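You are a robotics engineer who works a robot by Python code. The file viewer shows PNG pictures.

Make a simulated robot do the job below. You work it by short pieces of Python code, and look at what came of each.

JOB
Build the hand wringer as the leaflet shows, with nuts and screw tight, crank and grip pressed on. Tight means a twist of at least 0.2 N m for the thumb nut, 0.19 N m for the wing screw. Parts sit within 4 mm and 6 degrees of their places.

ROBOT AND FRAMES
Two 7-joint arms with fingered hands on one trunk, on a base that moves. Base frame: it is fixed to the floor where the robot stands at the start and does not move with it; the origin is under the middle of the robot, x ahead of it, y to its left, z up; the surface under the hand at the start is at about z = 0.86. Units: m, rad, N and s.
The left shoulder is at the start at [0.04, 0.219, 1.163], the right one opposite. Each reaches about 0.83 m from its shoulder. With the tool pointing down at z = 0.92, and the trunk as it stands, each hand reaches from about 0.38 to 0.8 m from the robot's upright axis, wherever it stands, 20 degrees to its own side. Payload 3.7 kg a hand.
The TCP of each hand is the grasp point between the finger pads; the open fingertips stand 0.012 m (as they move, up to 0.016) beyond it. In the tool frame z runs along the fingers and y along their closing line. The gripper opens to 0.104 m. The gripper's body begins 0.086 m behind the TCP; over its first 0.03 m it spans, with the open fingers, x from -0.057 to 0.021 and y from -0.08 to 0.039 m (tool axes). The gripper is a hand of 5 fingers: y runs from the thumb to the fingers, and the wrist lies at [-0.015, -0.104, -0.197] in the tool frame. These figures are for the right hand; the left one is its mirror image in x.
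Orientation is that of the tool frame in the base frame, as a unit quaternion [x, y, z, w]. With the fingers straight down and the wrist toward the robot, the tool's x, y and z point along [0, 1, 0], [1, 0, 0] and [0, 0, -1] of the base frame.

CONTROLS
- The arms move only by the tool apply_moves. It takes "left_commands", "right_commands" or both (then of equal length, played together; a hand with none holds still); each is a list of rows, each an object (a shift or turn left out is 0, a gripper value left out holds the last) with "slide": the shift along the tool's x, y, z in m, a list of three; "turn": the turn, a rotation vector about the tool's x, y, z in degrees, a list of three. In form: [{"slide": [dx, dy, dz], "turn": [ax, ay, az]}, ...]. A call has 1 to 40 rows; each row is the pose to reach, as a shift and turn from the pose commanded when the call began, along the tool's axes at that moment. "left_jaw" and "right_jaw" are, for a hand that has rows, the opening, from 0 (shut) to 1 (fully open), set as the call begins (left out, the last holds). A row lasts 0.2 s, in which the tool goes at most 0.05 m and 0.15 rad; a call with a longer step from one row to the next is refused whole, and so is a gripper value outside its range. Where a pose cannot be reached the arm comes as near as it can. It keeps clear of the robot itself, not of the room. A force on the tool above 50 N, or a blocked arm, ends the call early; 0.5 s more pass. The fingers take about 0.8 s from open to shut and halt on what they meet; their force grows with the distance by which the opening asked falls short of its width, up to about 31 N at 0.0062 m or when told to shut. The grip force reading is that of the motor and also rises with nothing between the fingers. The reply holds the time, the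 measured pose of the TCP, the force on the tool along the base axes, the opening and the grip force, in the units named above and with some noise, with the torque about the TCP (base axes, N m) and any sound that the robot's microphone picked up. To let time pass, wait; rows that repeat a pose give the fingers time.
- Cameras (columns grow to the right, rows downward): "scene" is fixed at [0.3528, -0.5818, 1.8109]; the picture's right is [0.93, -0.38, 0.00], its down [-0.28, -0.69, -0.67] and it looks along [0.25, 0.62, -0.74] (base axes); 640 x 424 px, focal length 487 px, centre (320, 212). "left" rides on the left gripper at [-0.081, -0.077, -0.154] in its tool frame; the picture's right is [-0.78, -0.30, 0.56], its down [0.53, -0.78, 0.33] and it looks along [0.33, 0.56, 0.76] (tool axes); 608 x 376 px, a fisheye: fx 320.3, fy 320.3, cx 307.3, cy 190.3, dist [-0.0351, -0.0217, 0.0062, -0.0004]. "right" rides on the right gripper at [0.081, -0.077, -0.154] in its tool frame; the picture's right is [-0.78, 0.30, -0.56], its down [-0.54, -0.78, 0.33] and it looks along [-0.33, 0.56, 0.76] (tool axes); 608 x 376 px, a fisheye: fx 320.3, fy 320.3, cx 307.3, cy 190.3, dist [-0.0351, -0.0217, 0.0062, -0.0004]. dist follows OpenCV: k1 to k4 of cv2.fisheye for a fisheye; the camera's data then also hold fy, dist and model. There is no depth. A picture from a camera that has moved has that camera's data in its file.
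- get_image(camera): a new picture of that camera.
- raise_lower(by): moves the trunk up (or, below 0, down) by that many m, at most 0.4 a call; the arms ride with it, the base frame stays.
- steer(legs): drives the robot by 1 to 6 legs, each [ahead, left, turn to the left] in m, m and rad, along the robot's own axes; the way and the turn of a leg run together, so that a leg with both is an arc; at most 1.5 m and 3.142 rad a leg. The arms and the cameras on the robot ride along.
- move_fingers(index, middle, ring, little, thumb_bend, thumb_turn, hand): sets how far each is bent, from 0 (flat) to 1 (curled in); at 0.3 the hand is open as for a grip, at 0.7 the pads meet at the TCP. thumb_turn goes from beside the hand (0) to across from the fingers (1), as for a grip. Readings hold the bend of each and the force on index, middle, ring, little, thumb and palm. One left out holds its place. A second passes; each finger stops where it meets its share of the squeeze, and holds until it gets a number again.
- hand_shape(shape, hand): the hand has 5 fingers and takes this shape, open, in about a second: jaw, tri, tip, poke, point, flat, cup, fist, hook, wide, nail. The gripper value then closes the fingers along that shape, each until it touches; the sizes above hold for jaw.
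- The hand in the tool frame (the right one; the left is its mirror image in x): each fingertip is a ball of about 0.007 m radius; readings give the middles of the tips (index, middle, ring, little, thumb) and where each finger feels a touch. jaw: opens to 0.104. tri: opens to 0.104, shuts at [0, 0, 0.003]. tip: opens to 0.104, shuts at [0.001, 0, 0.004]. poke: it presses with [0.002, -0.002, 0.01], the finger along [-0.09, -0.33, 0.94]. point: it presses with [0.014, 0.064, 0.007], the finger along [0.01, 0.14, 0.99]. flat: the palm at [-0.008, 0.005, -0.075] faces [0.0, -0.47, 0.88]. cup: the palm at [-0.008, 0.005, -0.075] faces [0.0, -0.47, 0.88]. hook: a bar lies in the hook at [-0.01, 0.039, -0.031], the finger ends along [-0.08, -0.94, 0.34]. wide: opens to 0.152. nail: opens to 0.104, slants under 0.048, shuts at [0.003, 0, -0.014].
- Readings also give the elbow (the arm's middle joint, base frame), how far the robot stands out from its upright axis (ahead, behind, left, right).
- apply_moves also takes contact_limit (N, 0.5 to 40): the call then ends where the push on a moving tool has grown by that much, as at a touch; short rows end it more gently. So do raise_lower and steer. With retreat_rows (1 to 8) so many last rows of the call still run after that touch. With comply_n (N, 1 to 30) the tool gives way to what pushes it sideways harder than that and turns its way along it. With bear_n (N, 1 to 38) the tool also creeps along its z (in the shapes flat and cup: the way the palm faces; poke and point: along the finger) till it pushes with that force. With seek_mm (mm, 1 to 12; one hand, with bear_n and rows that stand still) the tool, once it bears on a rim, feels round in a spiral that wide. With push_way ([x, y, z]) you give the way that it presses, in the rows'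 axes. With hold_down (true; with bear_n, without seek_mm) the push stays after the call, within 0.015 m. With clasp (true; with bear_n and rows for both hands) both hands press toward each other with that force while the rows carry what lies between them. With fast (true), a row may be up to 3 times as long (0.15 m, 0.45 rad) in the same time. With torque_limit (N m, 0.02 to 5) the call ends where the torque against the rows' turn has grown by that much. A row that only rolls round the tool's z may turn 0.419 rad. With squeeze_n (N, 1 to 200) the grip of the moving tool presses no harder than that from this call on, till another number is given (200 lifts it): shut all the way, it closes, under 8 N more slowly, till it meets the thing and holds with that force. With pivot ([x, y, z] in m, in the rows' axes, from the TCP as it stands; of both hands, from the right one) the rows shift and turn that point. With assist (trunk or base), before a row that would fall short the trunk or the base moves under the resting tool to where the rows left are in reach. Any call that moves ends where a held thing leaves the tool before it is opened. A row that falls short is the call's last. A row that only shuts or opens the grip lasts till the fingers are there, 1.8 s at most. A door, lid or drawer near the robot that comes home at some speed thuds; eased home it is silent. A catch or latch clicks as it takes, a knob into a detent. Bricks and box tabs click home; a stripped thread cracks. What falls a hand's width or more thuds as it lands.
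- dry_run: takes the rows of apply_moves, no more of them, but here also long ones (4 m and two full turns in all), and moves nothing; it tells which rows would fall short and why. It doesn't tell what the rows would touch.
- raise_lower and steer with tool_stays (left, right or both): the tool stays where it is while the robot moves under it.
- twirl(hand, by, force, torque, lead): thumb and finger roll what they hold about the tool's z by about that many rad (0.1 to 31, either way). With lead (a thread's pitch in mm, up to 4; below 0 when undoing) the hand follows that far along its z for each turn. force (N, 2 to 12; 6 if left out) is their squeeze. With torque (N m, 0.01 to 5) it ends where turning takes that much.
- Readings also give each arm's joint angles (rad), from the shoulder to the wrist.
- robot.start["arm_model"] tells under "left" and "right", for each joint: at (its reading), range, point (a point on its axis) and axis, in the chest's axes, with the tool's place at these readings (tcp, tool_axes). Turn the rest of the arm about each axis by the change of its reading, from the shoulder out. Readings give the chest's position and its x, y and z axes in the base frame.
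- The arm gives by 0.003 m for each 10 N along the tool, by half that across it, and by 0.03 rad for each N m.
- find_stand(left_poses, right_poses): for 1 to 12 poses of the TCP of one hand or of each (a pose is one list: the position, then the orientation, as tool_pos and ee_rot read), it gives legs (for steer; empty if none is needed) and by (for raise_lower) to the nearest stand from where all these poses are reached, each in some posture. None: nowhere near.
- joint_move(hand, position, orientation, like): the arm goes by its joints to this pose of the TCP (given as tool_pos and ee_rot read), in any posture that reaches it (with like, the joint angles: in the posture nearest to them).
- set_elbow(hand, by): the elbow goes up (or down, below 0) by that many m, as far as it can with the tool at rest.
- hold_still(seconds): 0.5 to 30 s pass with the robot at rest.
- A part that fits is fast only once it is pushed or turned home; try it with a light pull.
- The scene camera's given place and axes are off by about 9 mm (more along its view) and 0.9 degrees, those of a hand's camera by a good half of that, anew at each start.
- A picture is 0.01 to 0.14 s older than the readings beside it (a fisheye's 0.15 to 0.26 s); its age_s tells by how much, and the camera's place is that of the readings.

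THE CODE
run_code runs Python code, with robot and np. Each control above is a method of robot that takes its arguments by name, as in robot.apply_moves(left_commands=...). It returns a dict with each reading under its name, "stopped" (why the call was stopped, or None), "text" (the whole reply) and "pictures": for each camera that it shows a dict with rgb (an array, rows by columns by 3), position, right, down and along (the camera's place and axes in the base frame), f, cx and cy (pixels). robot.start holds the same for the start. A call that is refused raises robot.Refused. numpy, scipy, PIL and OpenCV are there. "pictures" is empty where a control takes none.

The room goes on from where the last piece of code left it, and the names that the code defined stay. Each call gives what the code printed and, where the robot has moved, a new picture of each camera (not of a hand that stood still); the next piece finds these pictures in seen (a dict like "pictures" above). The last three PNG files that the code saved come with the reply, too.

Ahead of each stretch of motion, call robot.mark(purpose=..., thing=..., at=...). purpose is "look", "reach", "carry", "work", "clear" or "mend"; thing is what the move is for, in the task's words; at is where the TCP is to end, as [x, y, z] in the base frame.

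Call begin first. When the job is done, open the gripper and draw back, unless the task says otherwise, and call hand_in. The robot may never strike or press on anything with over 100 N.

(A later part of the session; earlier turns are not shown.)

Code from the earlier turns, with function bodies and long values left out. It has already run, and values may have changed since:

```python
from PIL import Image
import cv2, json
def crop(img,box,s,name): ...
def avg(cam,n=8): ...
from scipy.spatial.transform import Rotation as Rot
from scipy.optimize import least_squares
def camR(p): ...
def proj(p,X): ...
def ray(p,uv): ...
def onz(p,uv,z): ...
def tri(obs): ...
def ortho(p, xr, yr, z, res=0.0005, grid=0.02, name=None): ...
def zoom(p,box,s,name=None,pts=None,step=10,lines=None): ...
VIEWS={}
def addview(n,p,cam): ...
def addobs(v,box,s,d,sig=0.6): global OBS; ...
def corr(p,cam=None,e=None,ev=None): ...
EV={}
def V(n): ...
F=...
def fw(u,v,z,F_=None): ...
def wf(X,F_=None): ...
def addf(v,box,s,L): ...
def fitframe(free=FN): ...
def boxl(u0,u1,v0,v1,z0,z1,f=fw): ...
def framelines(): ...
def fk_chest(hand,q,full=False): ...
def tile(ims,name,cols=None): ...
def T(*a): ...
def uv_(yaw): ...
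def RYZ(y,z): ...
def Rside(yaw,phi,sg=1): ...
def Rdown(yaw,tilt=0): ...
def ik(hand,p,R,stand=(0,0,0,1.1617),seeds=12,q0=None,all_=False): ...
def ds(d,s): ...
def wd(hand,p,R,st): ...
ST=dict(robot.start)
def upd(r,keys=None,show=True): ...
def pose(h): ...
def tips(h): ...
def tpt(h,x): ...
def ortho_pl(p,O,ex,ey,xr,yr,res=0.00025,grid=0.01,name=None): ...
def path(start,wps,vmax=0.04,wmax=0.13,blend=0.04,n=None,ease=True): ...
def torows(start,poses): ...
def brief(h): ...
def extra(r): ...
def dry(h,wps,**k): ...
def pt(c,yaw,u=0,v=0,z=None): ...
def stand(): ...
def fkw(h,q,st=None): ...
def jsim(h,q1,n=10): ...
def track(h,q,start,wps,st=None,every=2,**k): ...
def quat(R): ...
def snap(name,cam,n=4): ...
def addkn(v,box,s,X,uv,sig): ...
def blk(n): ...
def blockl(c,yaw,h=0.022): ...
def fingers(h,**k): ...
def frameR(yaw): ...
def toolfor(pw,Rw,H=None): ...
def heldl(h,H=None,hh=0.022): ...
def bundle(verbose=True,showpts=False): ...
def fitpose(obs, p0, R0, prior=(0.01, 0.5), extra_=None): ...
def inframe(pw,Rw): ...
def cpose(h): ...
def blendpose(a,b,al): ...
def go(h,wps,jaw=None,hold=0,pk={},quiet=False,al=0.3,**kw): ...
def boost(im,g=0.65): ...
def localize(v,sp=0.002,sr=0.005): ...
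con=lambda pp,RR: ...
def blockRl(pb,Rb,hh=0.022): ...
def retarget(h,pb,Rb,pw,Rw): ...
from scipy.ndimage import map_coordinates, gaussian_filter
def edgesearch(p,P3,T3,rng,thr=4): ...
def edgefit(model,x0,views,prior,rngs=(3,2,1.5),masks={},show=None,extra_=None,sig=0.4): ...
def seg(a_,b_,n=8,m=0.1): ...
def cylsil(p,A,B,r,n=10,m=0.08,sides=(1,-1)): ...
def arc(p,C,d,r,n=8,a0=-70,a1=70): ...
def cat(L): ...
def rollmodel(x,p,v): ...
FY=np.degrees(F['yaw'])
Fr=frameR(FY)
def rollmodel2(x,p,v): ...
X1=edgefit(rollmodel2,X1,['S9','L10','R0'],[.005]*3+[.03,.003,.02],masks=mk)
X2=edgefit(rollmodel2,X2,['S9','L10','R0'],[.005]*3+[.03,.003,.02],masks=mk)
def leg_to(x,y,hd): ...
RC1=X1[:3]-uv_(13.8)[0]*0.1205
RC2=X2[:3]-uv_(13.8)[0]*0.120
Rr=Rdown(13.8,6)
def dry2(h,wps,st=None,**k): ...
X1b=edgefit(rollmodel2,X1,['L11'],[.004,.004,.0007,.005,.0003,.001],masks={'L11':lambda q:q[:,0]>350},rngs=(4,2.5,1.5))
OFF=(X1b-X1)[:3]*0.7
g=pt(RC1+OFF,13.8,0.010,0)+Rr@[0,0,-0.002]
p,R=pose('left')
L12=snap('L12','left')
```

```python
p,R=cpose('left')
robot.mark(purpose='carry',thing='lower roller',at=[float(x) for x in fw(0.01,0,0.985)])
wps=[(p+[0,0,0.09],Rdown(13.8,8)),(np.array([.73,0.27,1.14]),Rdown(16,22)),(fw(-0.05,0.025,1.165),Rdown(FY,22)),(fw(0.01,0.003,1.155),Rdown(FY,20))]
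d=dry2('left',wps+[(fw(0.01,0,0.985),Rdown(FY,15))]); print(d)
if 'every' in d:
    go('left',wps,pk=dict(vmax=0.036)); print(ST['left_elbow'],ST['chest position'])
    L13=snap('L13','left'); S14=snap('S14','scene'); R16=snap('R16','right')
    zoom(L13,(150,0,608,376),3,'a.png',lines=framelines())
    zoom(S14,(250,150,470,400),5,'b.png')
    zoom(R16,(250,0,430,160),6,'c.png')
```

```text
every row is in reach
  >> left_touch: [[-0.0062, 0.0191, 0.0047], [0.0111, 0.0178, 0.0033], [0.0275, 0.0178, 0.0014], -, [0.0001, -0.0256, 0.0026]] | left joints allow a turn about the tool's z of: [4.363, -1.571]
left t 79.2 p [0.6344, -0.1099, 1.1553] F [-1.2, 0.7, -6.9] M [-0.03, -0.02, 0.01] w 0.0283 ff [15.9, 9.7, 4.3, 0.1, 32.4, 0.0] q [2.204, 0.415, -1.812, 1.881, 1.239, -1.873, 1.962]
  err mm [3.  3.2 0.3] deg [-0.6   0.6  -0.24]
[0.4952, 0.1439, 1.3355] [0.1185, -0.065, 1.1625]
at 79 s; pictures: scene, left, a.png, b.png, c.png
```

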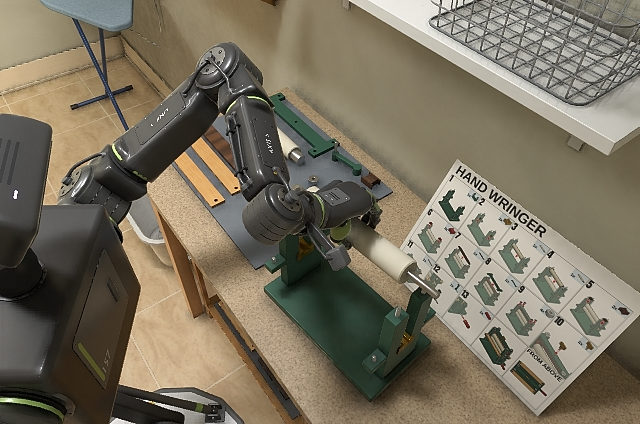

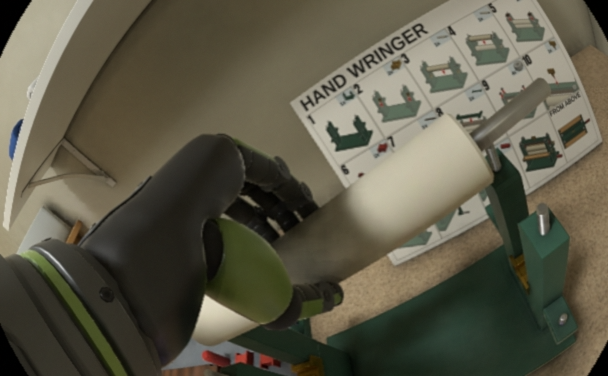

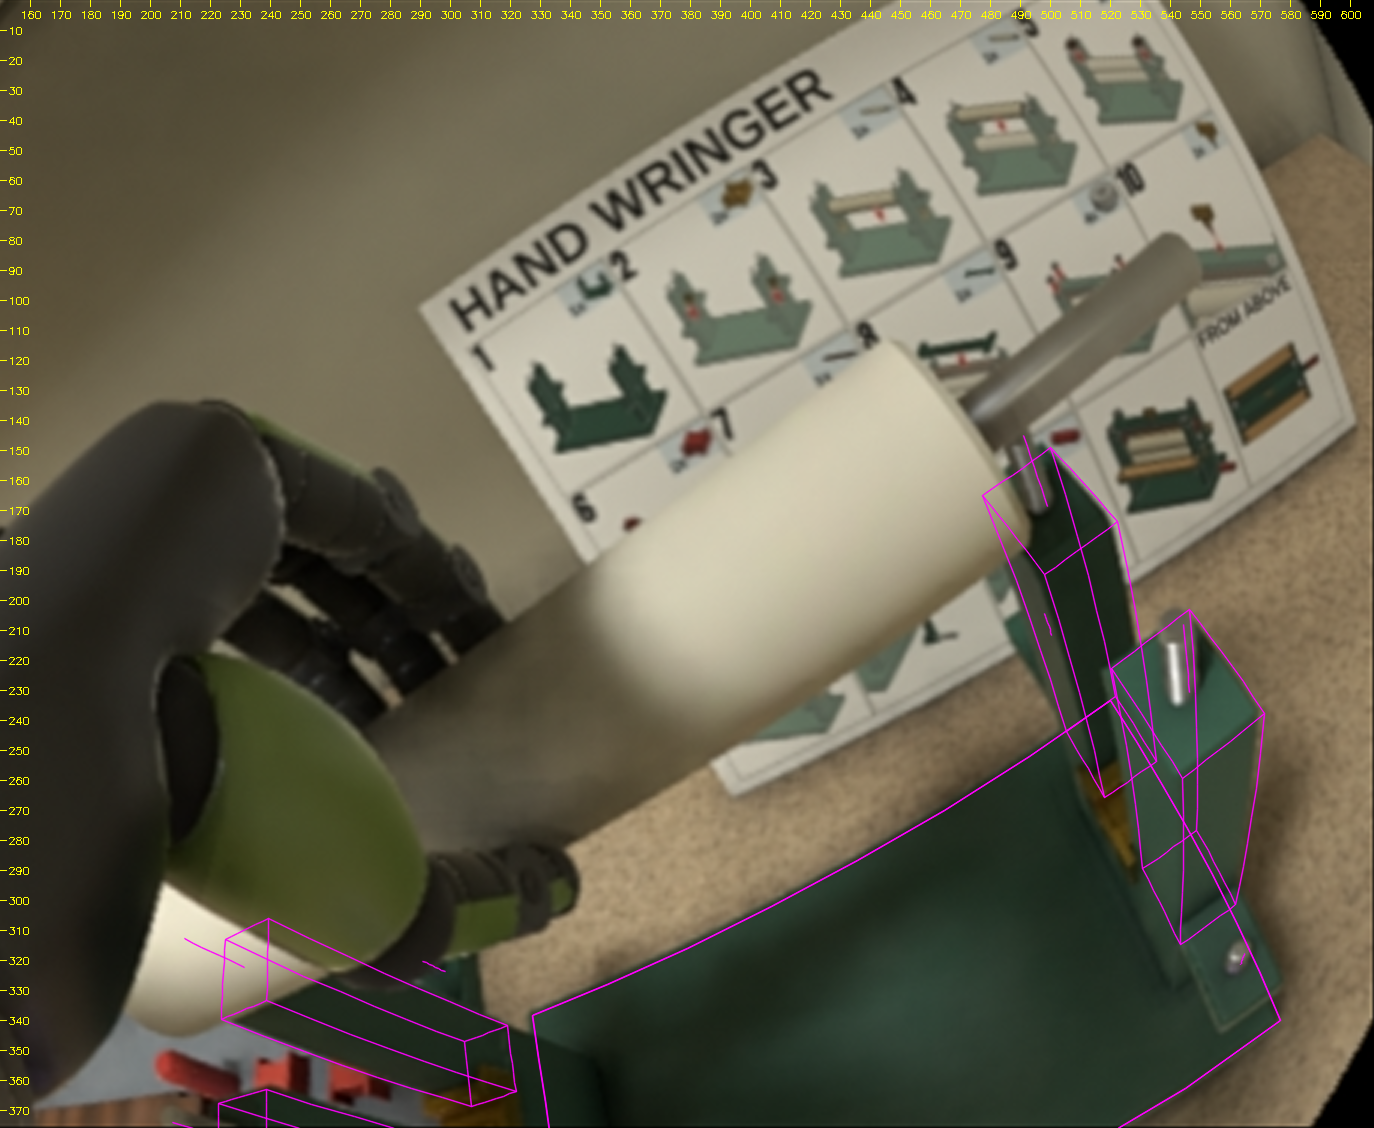

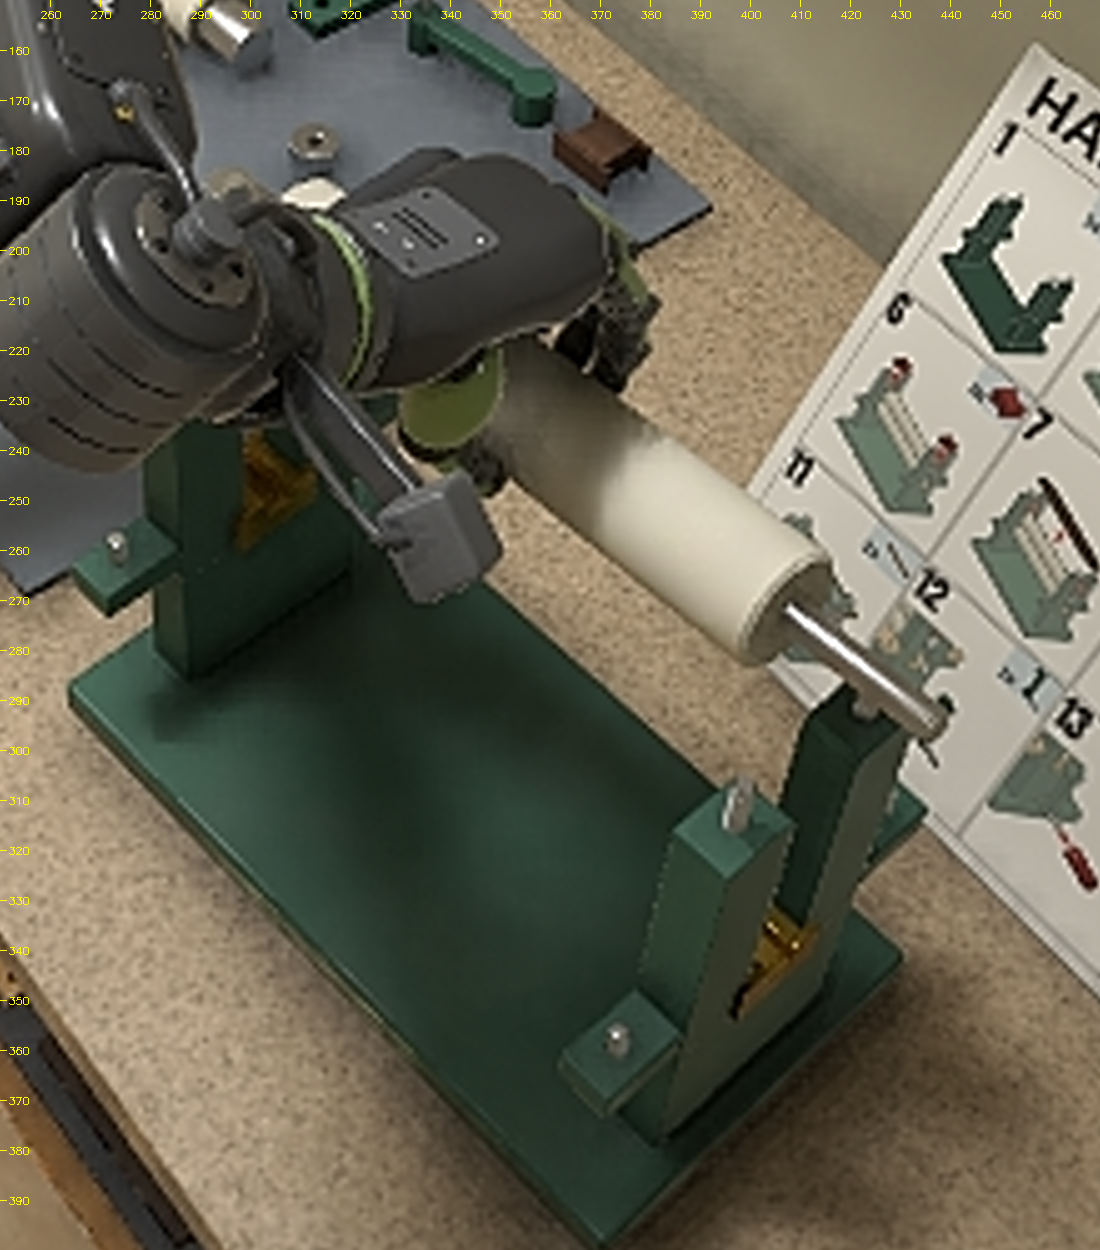

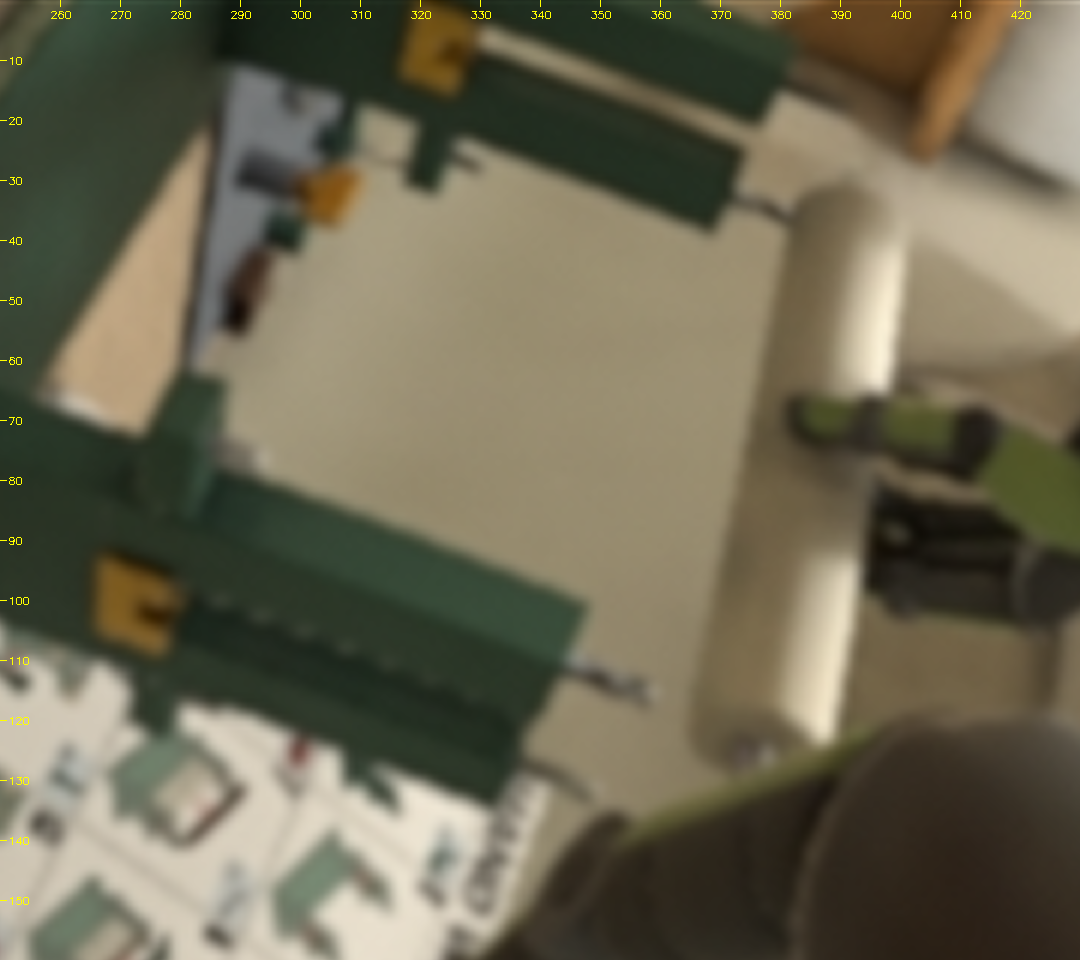

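```python
def frameboxes():
    G=F; B=[(-G['Lb'],G['Lb'],-G['Wb'],G['Wb'],G['zb']-0.02,G['zb'])]
    for su in(-1,1):
        u0,u1=su*G['uc']-G['t'],su*G['uc']+G['t']
        B.append((u0,u1,-G['vo'],G['vo'],G['zb'],G['zs']))
        for sv in(-1,1):
            B.append((u0,u1,*sorted([sv*G['vs'],sv*G['vo']]),G['zs'],G['zt']))
            B.append((u0,u1,*sorted([sv*G['vo'],sv*G['vk']]),G['zk']-0.011,G['zk']))
    return B
OCC=[]   # extra boxes (frame coordinates) that hide the frame
def hidden(Pf,cf,boxes,eps=0.0004):
    hid=np.zeros(len(Pf),bool); d=cf-Pf
    for b in boxes:
        lo=np.array(b[0::2])+eps; hi=np.array(b[1::2])-eps
        with np.errstate(divide='ignore',invalid='ignore'):
            t0=(lo-Pf)/d; t1=(hi-Pf)/d
        tn=np.minimum(t0,t1).max(1); tf=np.maximum(t0,t1).min(1)
        hid|=(tn<tf)&(tf>0)&(tn<1)
    return hid
def boxedges(boxes,cf,occ,ds_=0.005,sil_only=True):
    P,Tt=[],[]
    for b in boxes:
        lo=np.array(b[0::2]); hi=np.array(b[1::2])
        for ax in range(3):
            o=[k for k in range(3) if k!=ax]; n=max(int((hi[ax]-lo[ax])/ds_),2); n=min(n,16)
            for s0 in(0,1):
                for s1 in(0,1):
                    q=np.zeros(3); q[o[0]]=(lo,hi)[s0][o[0]]; q[o[1]]=(lo,hi)[s1][o[1]]
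                    f0=(cf[o[0]]-q[o[0]])*(2*s0-1)>0; f1=(cf[o[1]]-q[o[1]])*(2*s1-1)>0
                    if (sil_only and f0==f1) or not(f0 or f1): continue
                    for t in np.linspace(lo[ax]+0.003,hi[ax]-0.003,n):
                        qq=q.copy(); qq[ax]=t
                        out=qq.copy(); out[o[0]]+=(2*s0-1)*0.0007; out[o[1]]+=(2*s1-1)*0.0007
                        a1=qq.copy(); a1[o[0]]+=(2*s0-1)*0.001; a1[o[1]]-=(2*s1-1)*0.001
                        a2=qq.copy(); a2[o[0]]-=(2*s0-1)*0.001; a2[o[1]]+=(2*s1-1)*0.001
                        if any(all(np.array(c[0::2])<a_)and all(a_<np.array(c[1::2])) for c in boxes for a_ in(a1,a2)): continue
                        qq[o[0]]-=(2*s0-1)*0.00025; qq[o[1]]-=(2*s1-1)*0.00025
                        P.append(qq); Tt.append(np.eye(3)[ax])
    P=np.array(P); Tt=np.array(Tt); h_=hidden(P,cf,list(boxes)+list(occ))
    return P[~h_],Tt[~h_]
def isgreen(p,uv):
    c=np.stack([map_coordinates(p['rgb'][...,k].astype(float),[uv[:,1],uv[:,0]],order=1,mode='nearest') for k in range(3)],-1)
    return (c[:,1]>c[:,0]*1.12+1)&(c[:,2]>c[:,1]*0.62)&(c[:,1]>c[:,2])
def autoloc(v,rngs=(5,3,2,1.5),sp=0.002,sr=0.005,show=None,mask=None,boxes=None):
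    x=EV.get(v,np.zeros(6)).copy(); p=corr(VIEWS[v],ev=x); Fr_=frameR(np.degrees(F['yaw'])); O=fw(0,0,0)
    Pf,Tf=boxedges(boxes or frameboxes(),wf(p['position']),OCC); P3=O+Pf@Fr_.T; T3=Tf@Fr_.T
    k=((P3-p['position'])@p['along'])>0.01; P3,T3=P3[k],T3[k]
    for rng in rngs:
        p=corr(VIEWS[v],ev=x); q,n,ok=edgesearch(p,P3,T3,rng,thr=3)
        ok&=isgreen(p,q+n*2.5)^isgreen(p,q-n*2.5)
        if mask: ok&=mask(q)
        def res(y): return np.concatenate([((proj(corr(VIEWS[v],ev=y),P3[ok])-q[ok])*n[ok]).sum(1)/1.0,y[:3]/sp,y[3:]/sr])
        s=least_squares(res,x,loss='cauchy',f_scale=0.7,x_scale=0.002); x=s.x
    EV[v]=x; print(v,'n',ok.sum(),'EV mm',np.round(x[:3]*1000,1),'deg',np.round(np.degrees(x[3:]),2),'med px',np.round(np.median(np.abs(s.fun[:-6])),2))
    if show:
        im=cv2.resize(boost(p['rgb']),None,fx=2.5,fy=2.5,interpolation=cv2.INTER_CUBIC); u=proj(V(v),P3)
        for a_,b_,o in zip(u,q,ok):
            if np.abs(a_).max()<2000: cv2.circle(im,tuple(np.round((a_+.5)*2.5-.5).astype(int)),1,(255,0,255),-1)
            if o: cv2.circle(im,tuple(np.round((b_+.5)*2.5-.5).astype(int)),1,(0,255,255),-1)
        Image.fromarray(im).save(show)
    return V(v)
autoloc('L13',show='a.png'); autoloc('R16'); autoloc('S14',sp=0.001,sr=0.001)
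def heldroll(rad,Lr,use):
    def m(x,p,v):
        Rw=frameR(FY)@Rot.from_euler('zy',x[3:5]).as_matrix(); u=Rw[:,0]; C=fw(*x[:3]); E=C+u*0.120; Lf=C-u*0.120
        L=cylsil(p,C+u*0.025,E,0.0224,10,0.05)
        if v[0]=='L': L+=[arc(p,E,u,0.0224,12,-55,55),arc(p,Lf,u,0.0224,6,0,60),arc(p,Lf,u,0.0224,6,-60,0)]+cylsil(p,E+u*0.008,E+u*Lr,rad,6)
        if v[0]=='S': L+=[arc(p,E,u,0.0224,12,-80,80)]+cylsil(p,E+u*0.012,E+u*Lr,rad,6)
        if v[0]=='R': L+=cylsil(p,Lf,C-u*0.03,0.0224,8,0.05)
        return cat(L)
    return m
p,R=pose('left'); c0=wf(p+R@[0.010,-0.0035,0.003]); print(c0)
XR=edgefit(heldroll(0.006,0.06,0),[*c0,0.03,0],['L13','S14','R16'],[.005]*3+[.05,.05],rngs=(7,4,2,1.5),show='b.png'); print(XR[:3]*1000,np.degrees(XR[3:]))
```

```text
L13 n 94 EV mm [0.6 0.2 0. ] deg [-0.43  0.26  0.05] med px 0.24
R16 n 153 EV mm [-4.6  0.3 -0.9] deg [-0.02  0.07 -0.14] med px 0.14
S14 n 116 EV mm [ 0.3  0.5 -1.9] deg [ 0.02 -0.   -0.01] med px 0.32
[-0.002   0.0046  1.1512]
n {'L13': 40, 'S14': 30, 'R16': 36} med res px 0.3
[  -0.2365    4.9141 1149.8222] [-1.0448 -4.9929]
at 79 s; pictures: a.png, b.png
```

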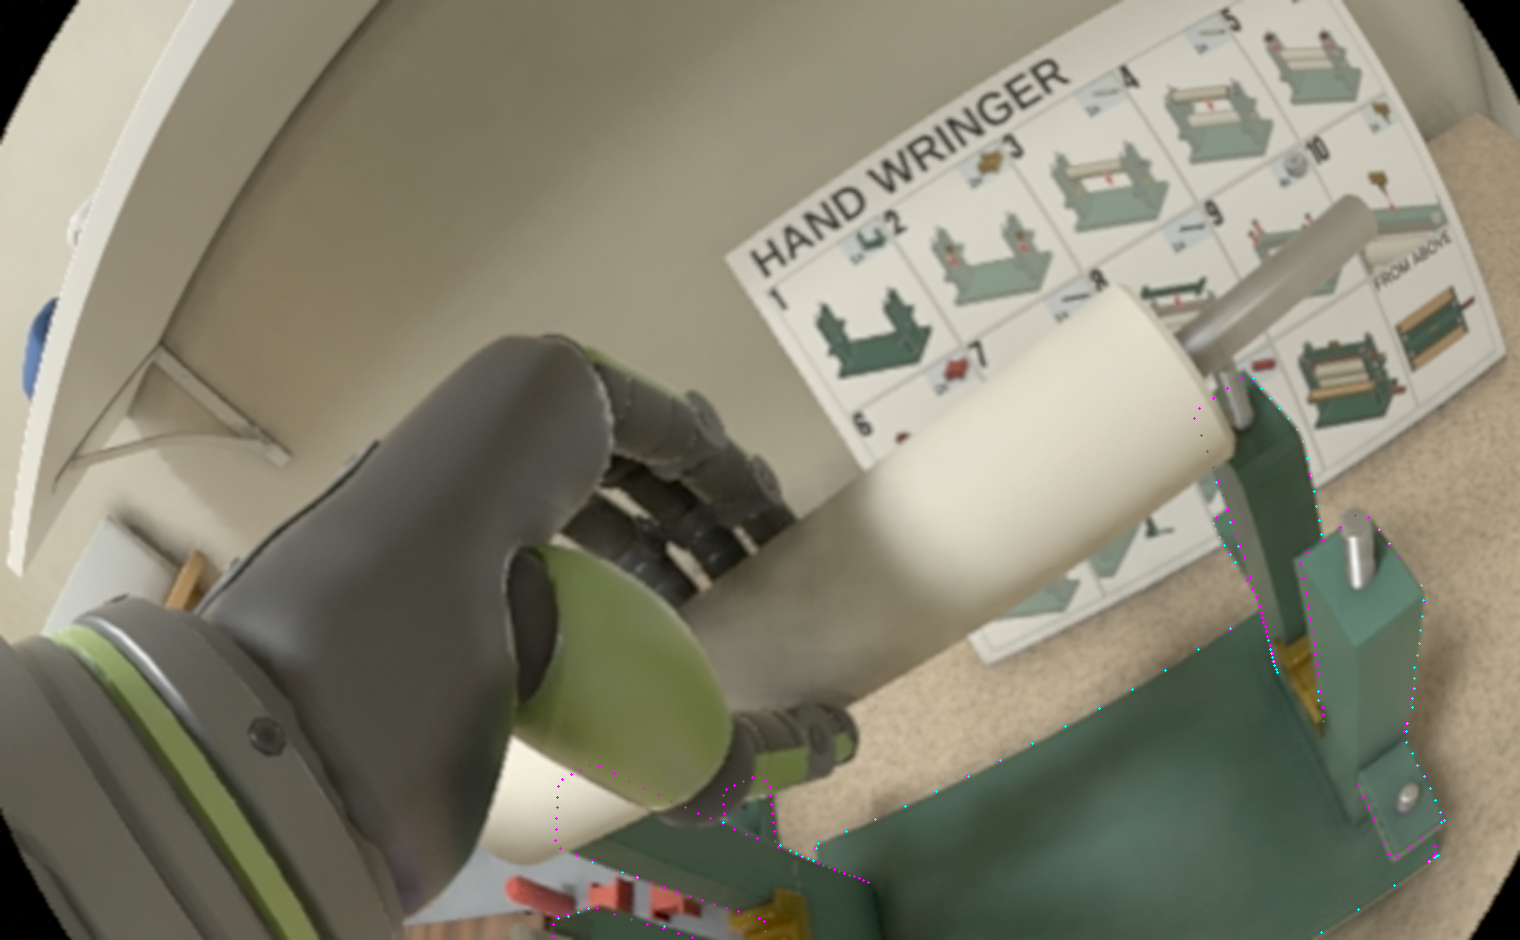

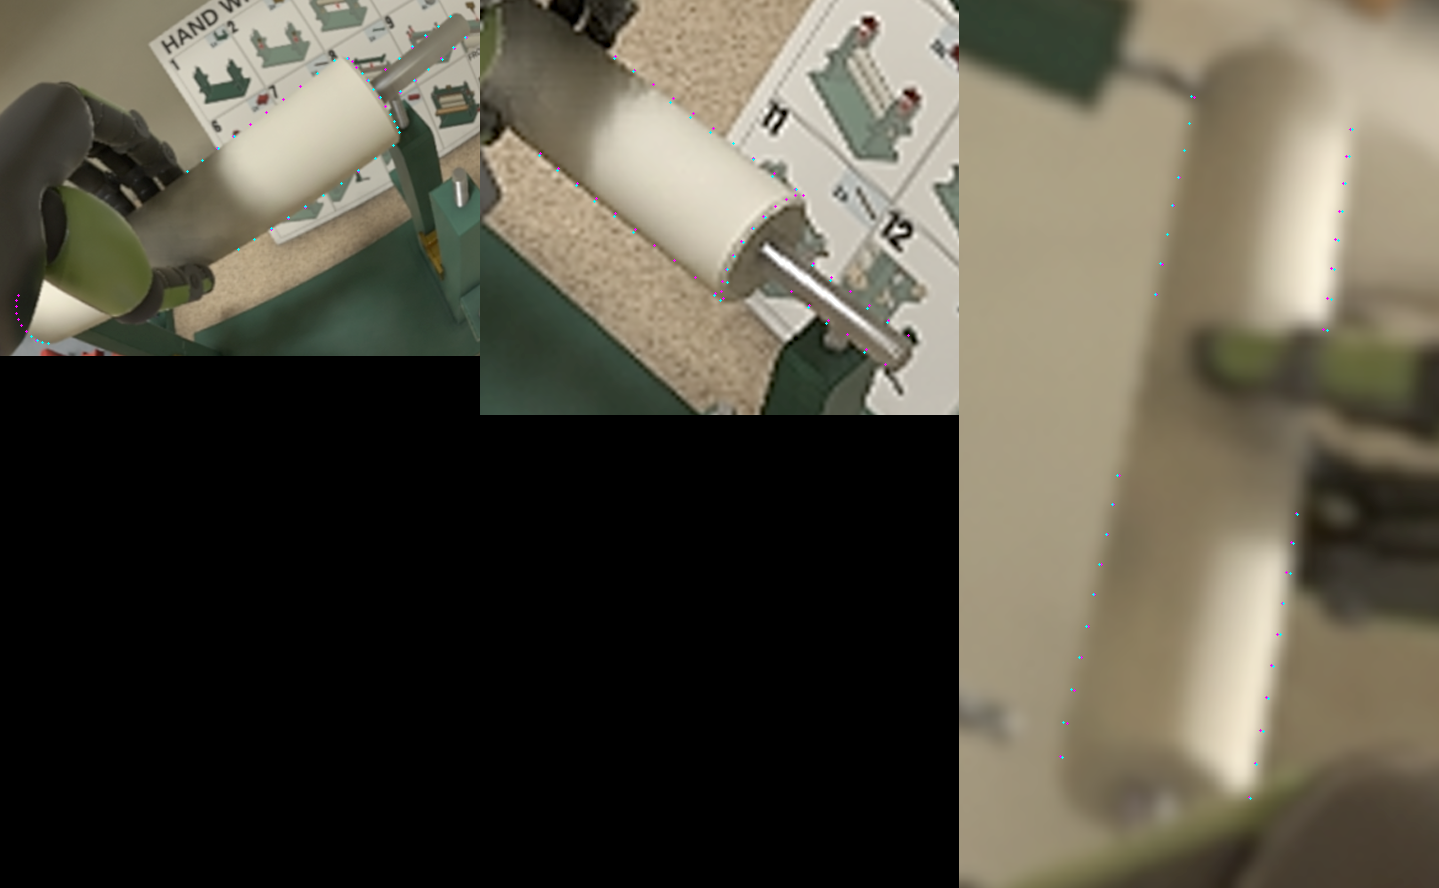

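```python
def rollpose(x): return fw(*x[:3]),frameR(FY)@Rot.from_euler('zy',x[3:5]).as_matrix()
pb,Rb=rollpose(XR)
Rw=Fr@Rot.from_euler('x',-4,degrees=True).as_matrix()
p1,R1_=retarget('left',pb,Rb,fw(0,0,1.135),Fr); p2,R2_=retarget('left',pb,Rb,fw(0,0,1.015),Rw)
print(dry2('left',[(p1,R1_),(p2,R2_),(p2-[0,0,0.035],R2_)]))
go('left',[(p1,R1_),(p2,R2_)],pk=dict(vmax=0.02,wmax=0.06,blend=0.01)); print(ST['left_elbow'])
L14=snap('L14','left'); S15=snap('S15','scene'); R17=snap('R17','right')
OCC=[(-.12,.12,-.023,.023,0.99,1.04)]
EV['R17']=EV['R16'].copy(); EV['S15']=EV['S14'].copy()
autoloc('L14',show='a.png'); autoloc('R17')
XR=edgefit(heldroll(0.006,0.06,0),[0,0,1.015,0,0],['L14','S15','R17'],[.003]*3+[.02,.02],rngs=(4,2,1.5),show='b.png'); print(XR[:3]*1000,np.degrees(XR[3:]))
```

```text
every row is in reach
  >> left_touch: [[-0.0058, 0.0194, 0.004], [0.0108, 0.0177, 0.0042], [0.0264, 0.0173, 0.002], -, [0.0001, -0.0267, 0.0026]] | left joints allow a turn about the tool's z of: [4.538, -1.222]
left t 81.9 p [0.6308, -0.1123, 1.0188] F [0.6, -0.6, -6.6] M [-0.07, -0.03, 0.0] w 0.0283 ff [16.6, 9.6, 3.9, 0.0, 32.0, 0.0] q [2.066, 0.318, -2.059, 1.915, 1.222, -1.714, 2.169]
  err mm [ 0.4 -0.3 -0.8] deg [0.1  0.4  0.09]
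[0.5204, 0.1103, 1.3014]
L14 n 37 EV mm [ 0.7 -1.4 -2.3] deg [ 0.16  0.77 -0.09] med px 0.14
R17 n 128 EV mm [-3.8  1.  -0.6] deg [-0.03 -0.01 -0.07] med px 0.11
n {'L14': 37, 'S15': 28, 'R17': 30} med res px 0.23
[  -0.6521    0.8959 1014.5169] [0.3425 0.1285]
at 82 s; pictures: scene, left, a.png, b.png
```

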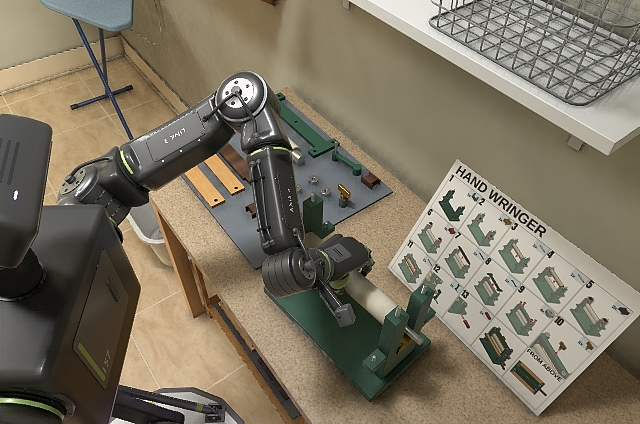

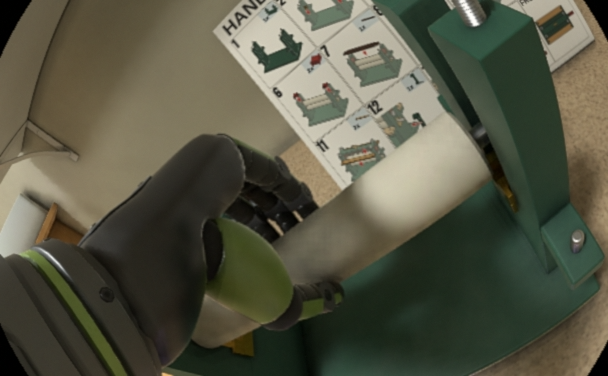

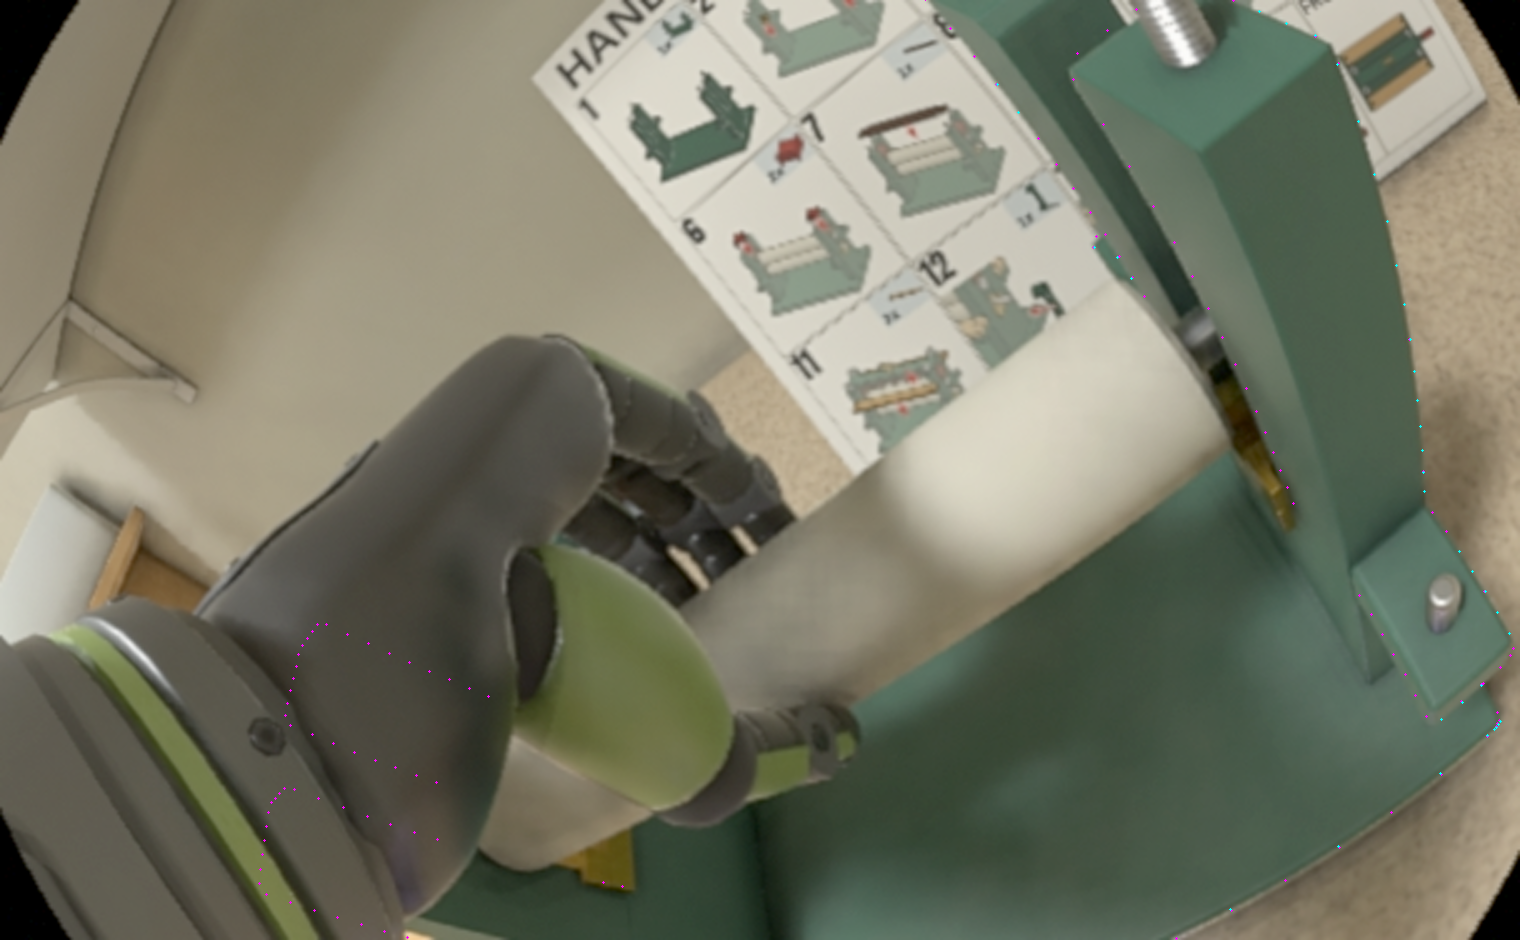

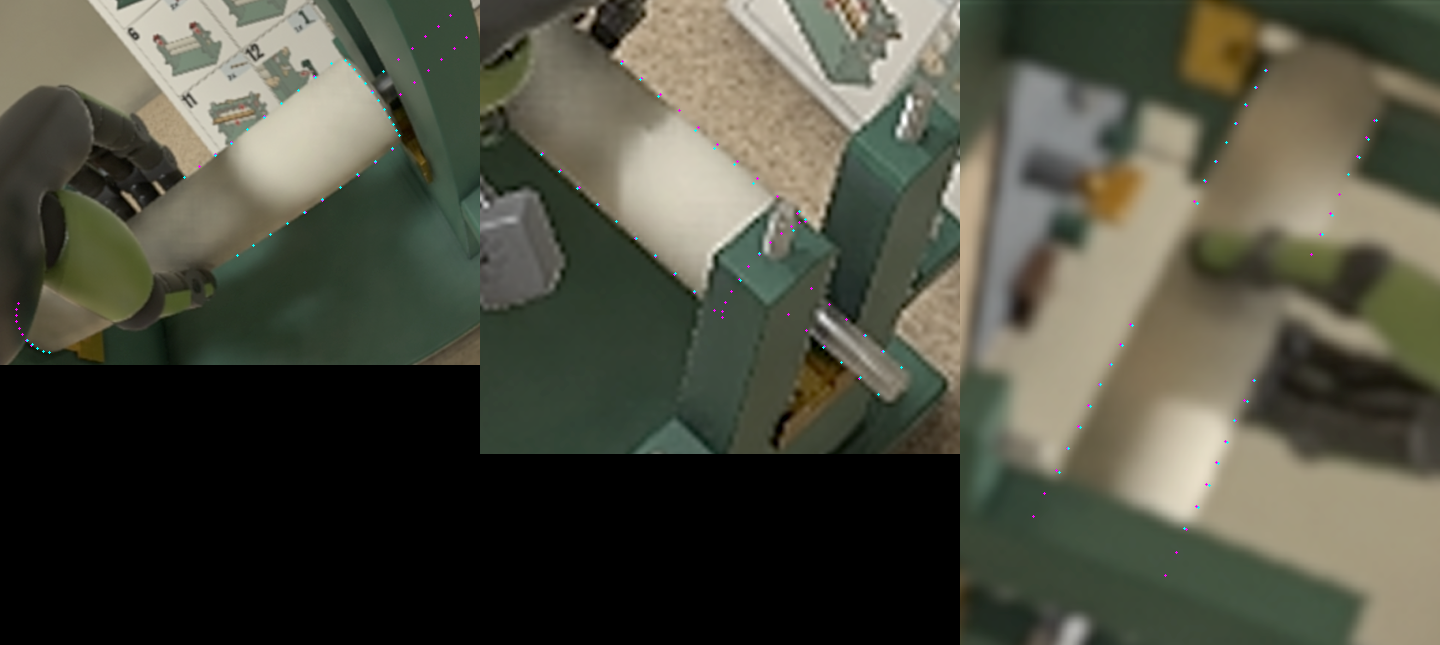

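```python
pb,Rb=rollpose(XR)
p1,R1_=retarget('left',pb,Rb,fw(0.0003,0,1.003),Fr)
go('left',[(p1,R1_),(p1-[0,0,0.028],R1_)],pk=dict(vmax=0.005,blend=0.002),contact_limit=7)
print('roller z by hand',1.003+ST['left_tool_pos'][2]-p1[2])
L15=snap('L15','left'); S16=snap('S16','scene'); R18=snap('R18','right')
EV['R18']=EV['R17'].copy(); EV['S16']=EV['S14'].copy()
OCC=[(-.12,.12,-.023,.023,0.958,1.003)]
autoloc('L15')
XR=edgefit(heldroll(0.006,0.06,0),[0,0,0.981,0,0],['L15','S16','R18'],[.003]*3+[.02,.02],rngs=(4,2,1.5)); print(XR[:3]*1000,np.degrees(XR[3:]))
tile([boost(zoom(S16,(370,305,440,375),10)),boost(zoom(R18,(245,0,355,130),6))],'a.png')
```

```text
>> left_touch: [[-0.0073, 0.0201, 0.0039], [0.0104, 0.0192, 0.0043], [0.0271, 0.0178, 0.0005], -, [0.0006, -0.0255, 0.0033]] | left joints allow a turn about the tool's z of: [4.712, -1.047]
left t 84.1 p [0.6308, -0.1125, 0.9829] F [1.9, 0.8, -2.1] M [-0.01, -0.07, -0.03] w 0.0284 ff [17.3, 11.6, 3.8, 0.0, 30.9, 0.0] q [1.99, 0.3, -2.094, 1.92, 1.15, -1.696, 2.231]
  err mm [0.9 0.8 3. ] deg [0.26 0.18 0.08]
roller z by hand 0.9780491758429952
L15 n 40 EV mm [0.4 0.9 1.4] deg [ 0.22  0.86 -0.24] med px 0.18
n {'L15': 30, 'S16': 26, 'R18': 23} med res px 0.27
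[  1.6613   0.354  978.802 ] [-0.5042  0.0983]
at 84 s; pictures: scene, left, a.png
```

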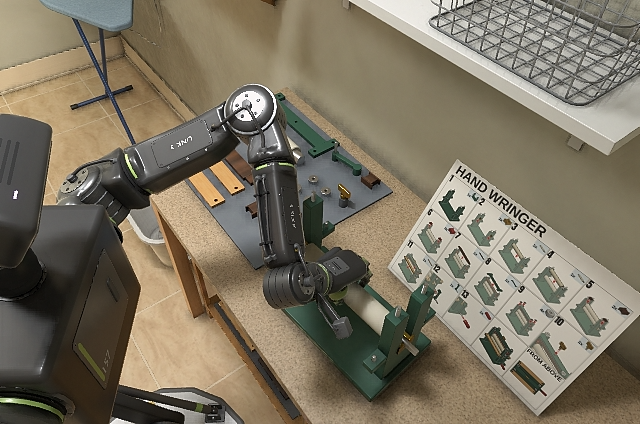

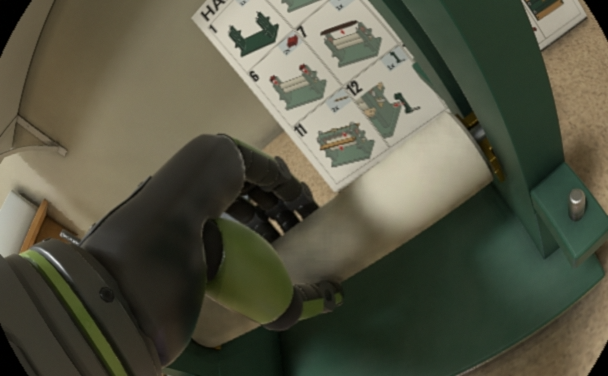

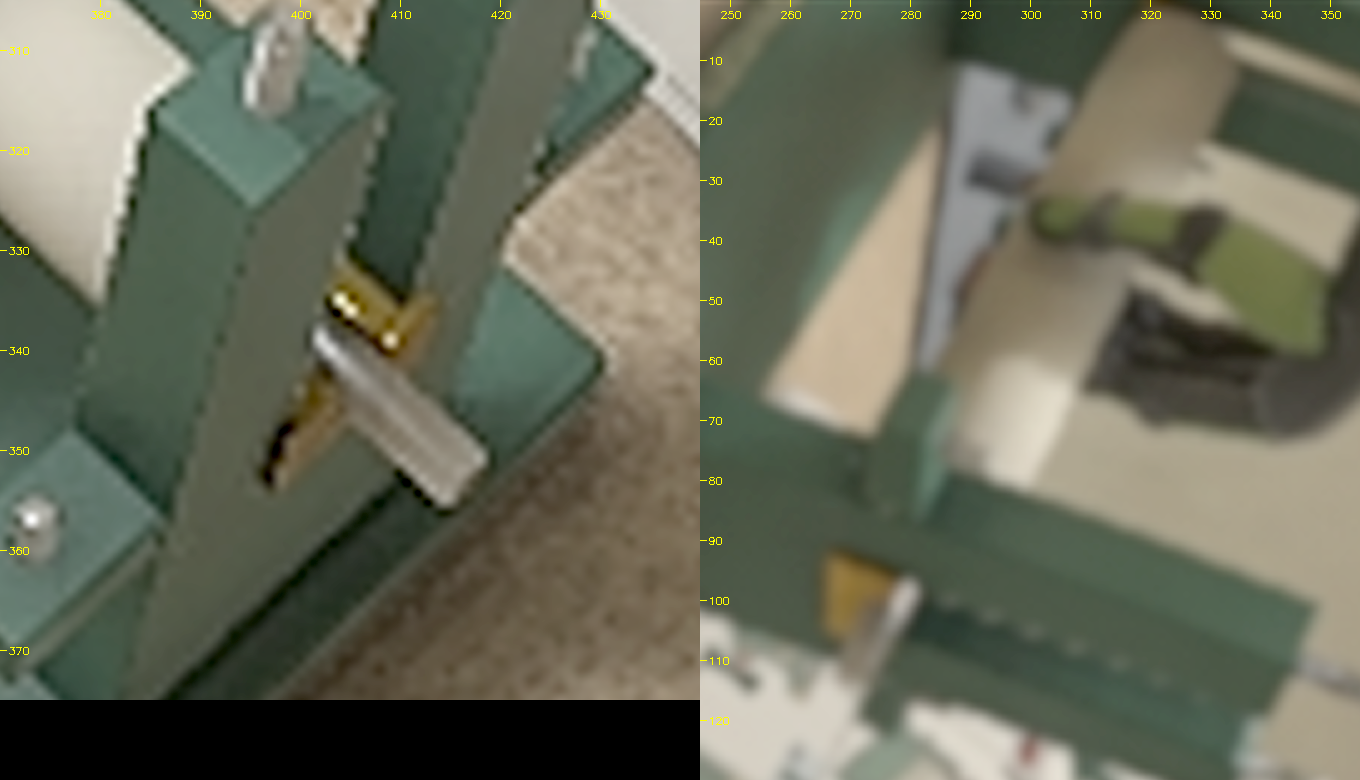

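```python
p,R=cpose('left')
Rr=Rdown(13.8,4); g=pt(RC2+OFF,13.8,0.002,0)+Rr@[0,0,-0.002]
wps=[(fw(0.01,-0.005,1.10),Rdown(FY,18)),(fw(-0.03,0.015,1.175),Rdown(FY,22)),(np.array([.74,0.27,1.13]),Rdown(16,20)),(g+[0,0,0.11],Rr),(g+[0,0,0.05],Rr)]
d=dry2('left',wps+[(g,Rr)]); print(d)
if 'every' in d:
    robot.mark(purpose='clear',thing='lower roller',at=[float(x) for x in wps[0][0]])
    go('left',[(p,R)],jaw=0.6,quiet=True)
    robot.mark(purpose='reach',thing='upper roller',at=[float(x) for x in g])
    go('left',wps); print(ST['left_elbow'],ST['left_width'])
    L16=snap('L16','left'); S17=snap('S17','scene')
    X2b=edgefit(rollmodel2,X2,['L16'],[.004,.004,.0007,.01,.0003,.001],masks={'L16':lambda q:q[:,0]>350},rngs=(5,3,1.5),show='a.png'); print(X2b-X2)
    zoom(S17,(270,200,440,380),6,'b.png')
```

```text
every row is in reach
  >> left_mean force: [-0.07, 0.09, -0.85] | right_mean force: [0.08, -0.01, 0.04] | left joints allow a turn about the tool's z of: [4.712, -1.047]
  >> left joints allow a turn about the tool's z of: [0.873, -2.269]
left t 92.5 p [0.6798, 0.5158, 0.9404] F [0.0, -0.8, -0.3] M [0.03, -0.02, -0.02] w 0.0622 ff [0.0, 0.0, 0.0, 0.1, 0.1, 0.0] q [2.461, 1.957, -2.128, 1.361, 1.169, -1.072, 0.065]
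  err mm [-1.8 -0.1 -2.1] deg [-0.26  0.13  0.25]
[0.2838, 0.4286, 1.0761] 0.0622
n {'L16': 35} med res px 0.09
[-0.0024 -0.0003  0.0001  0.0012  0.0003 -0.    ]
at 93 s; pictures: scene, left, a.png, b.png
```

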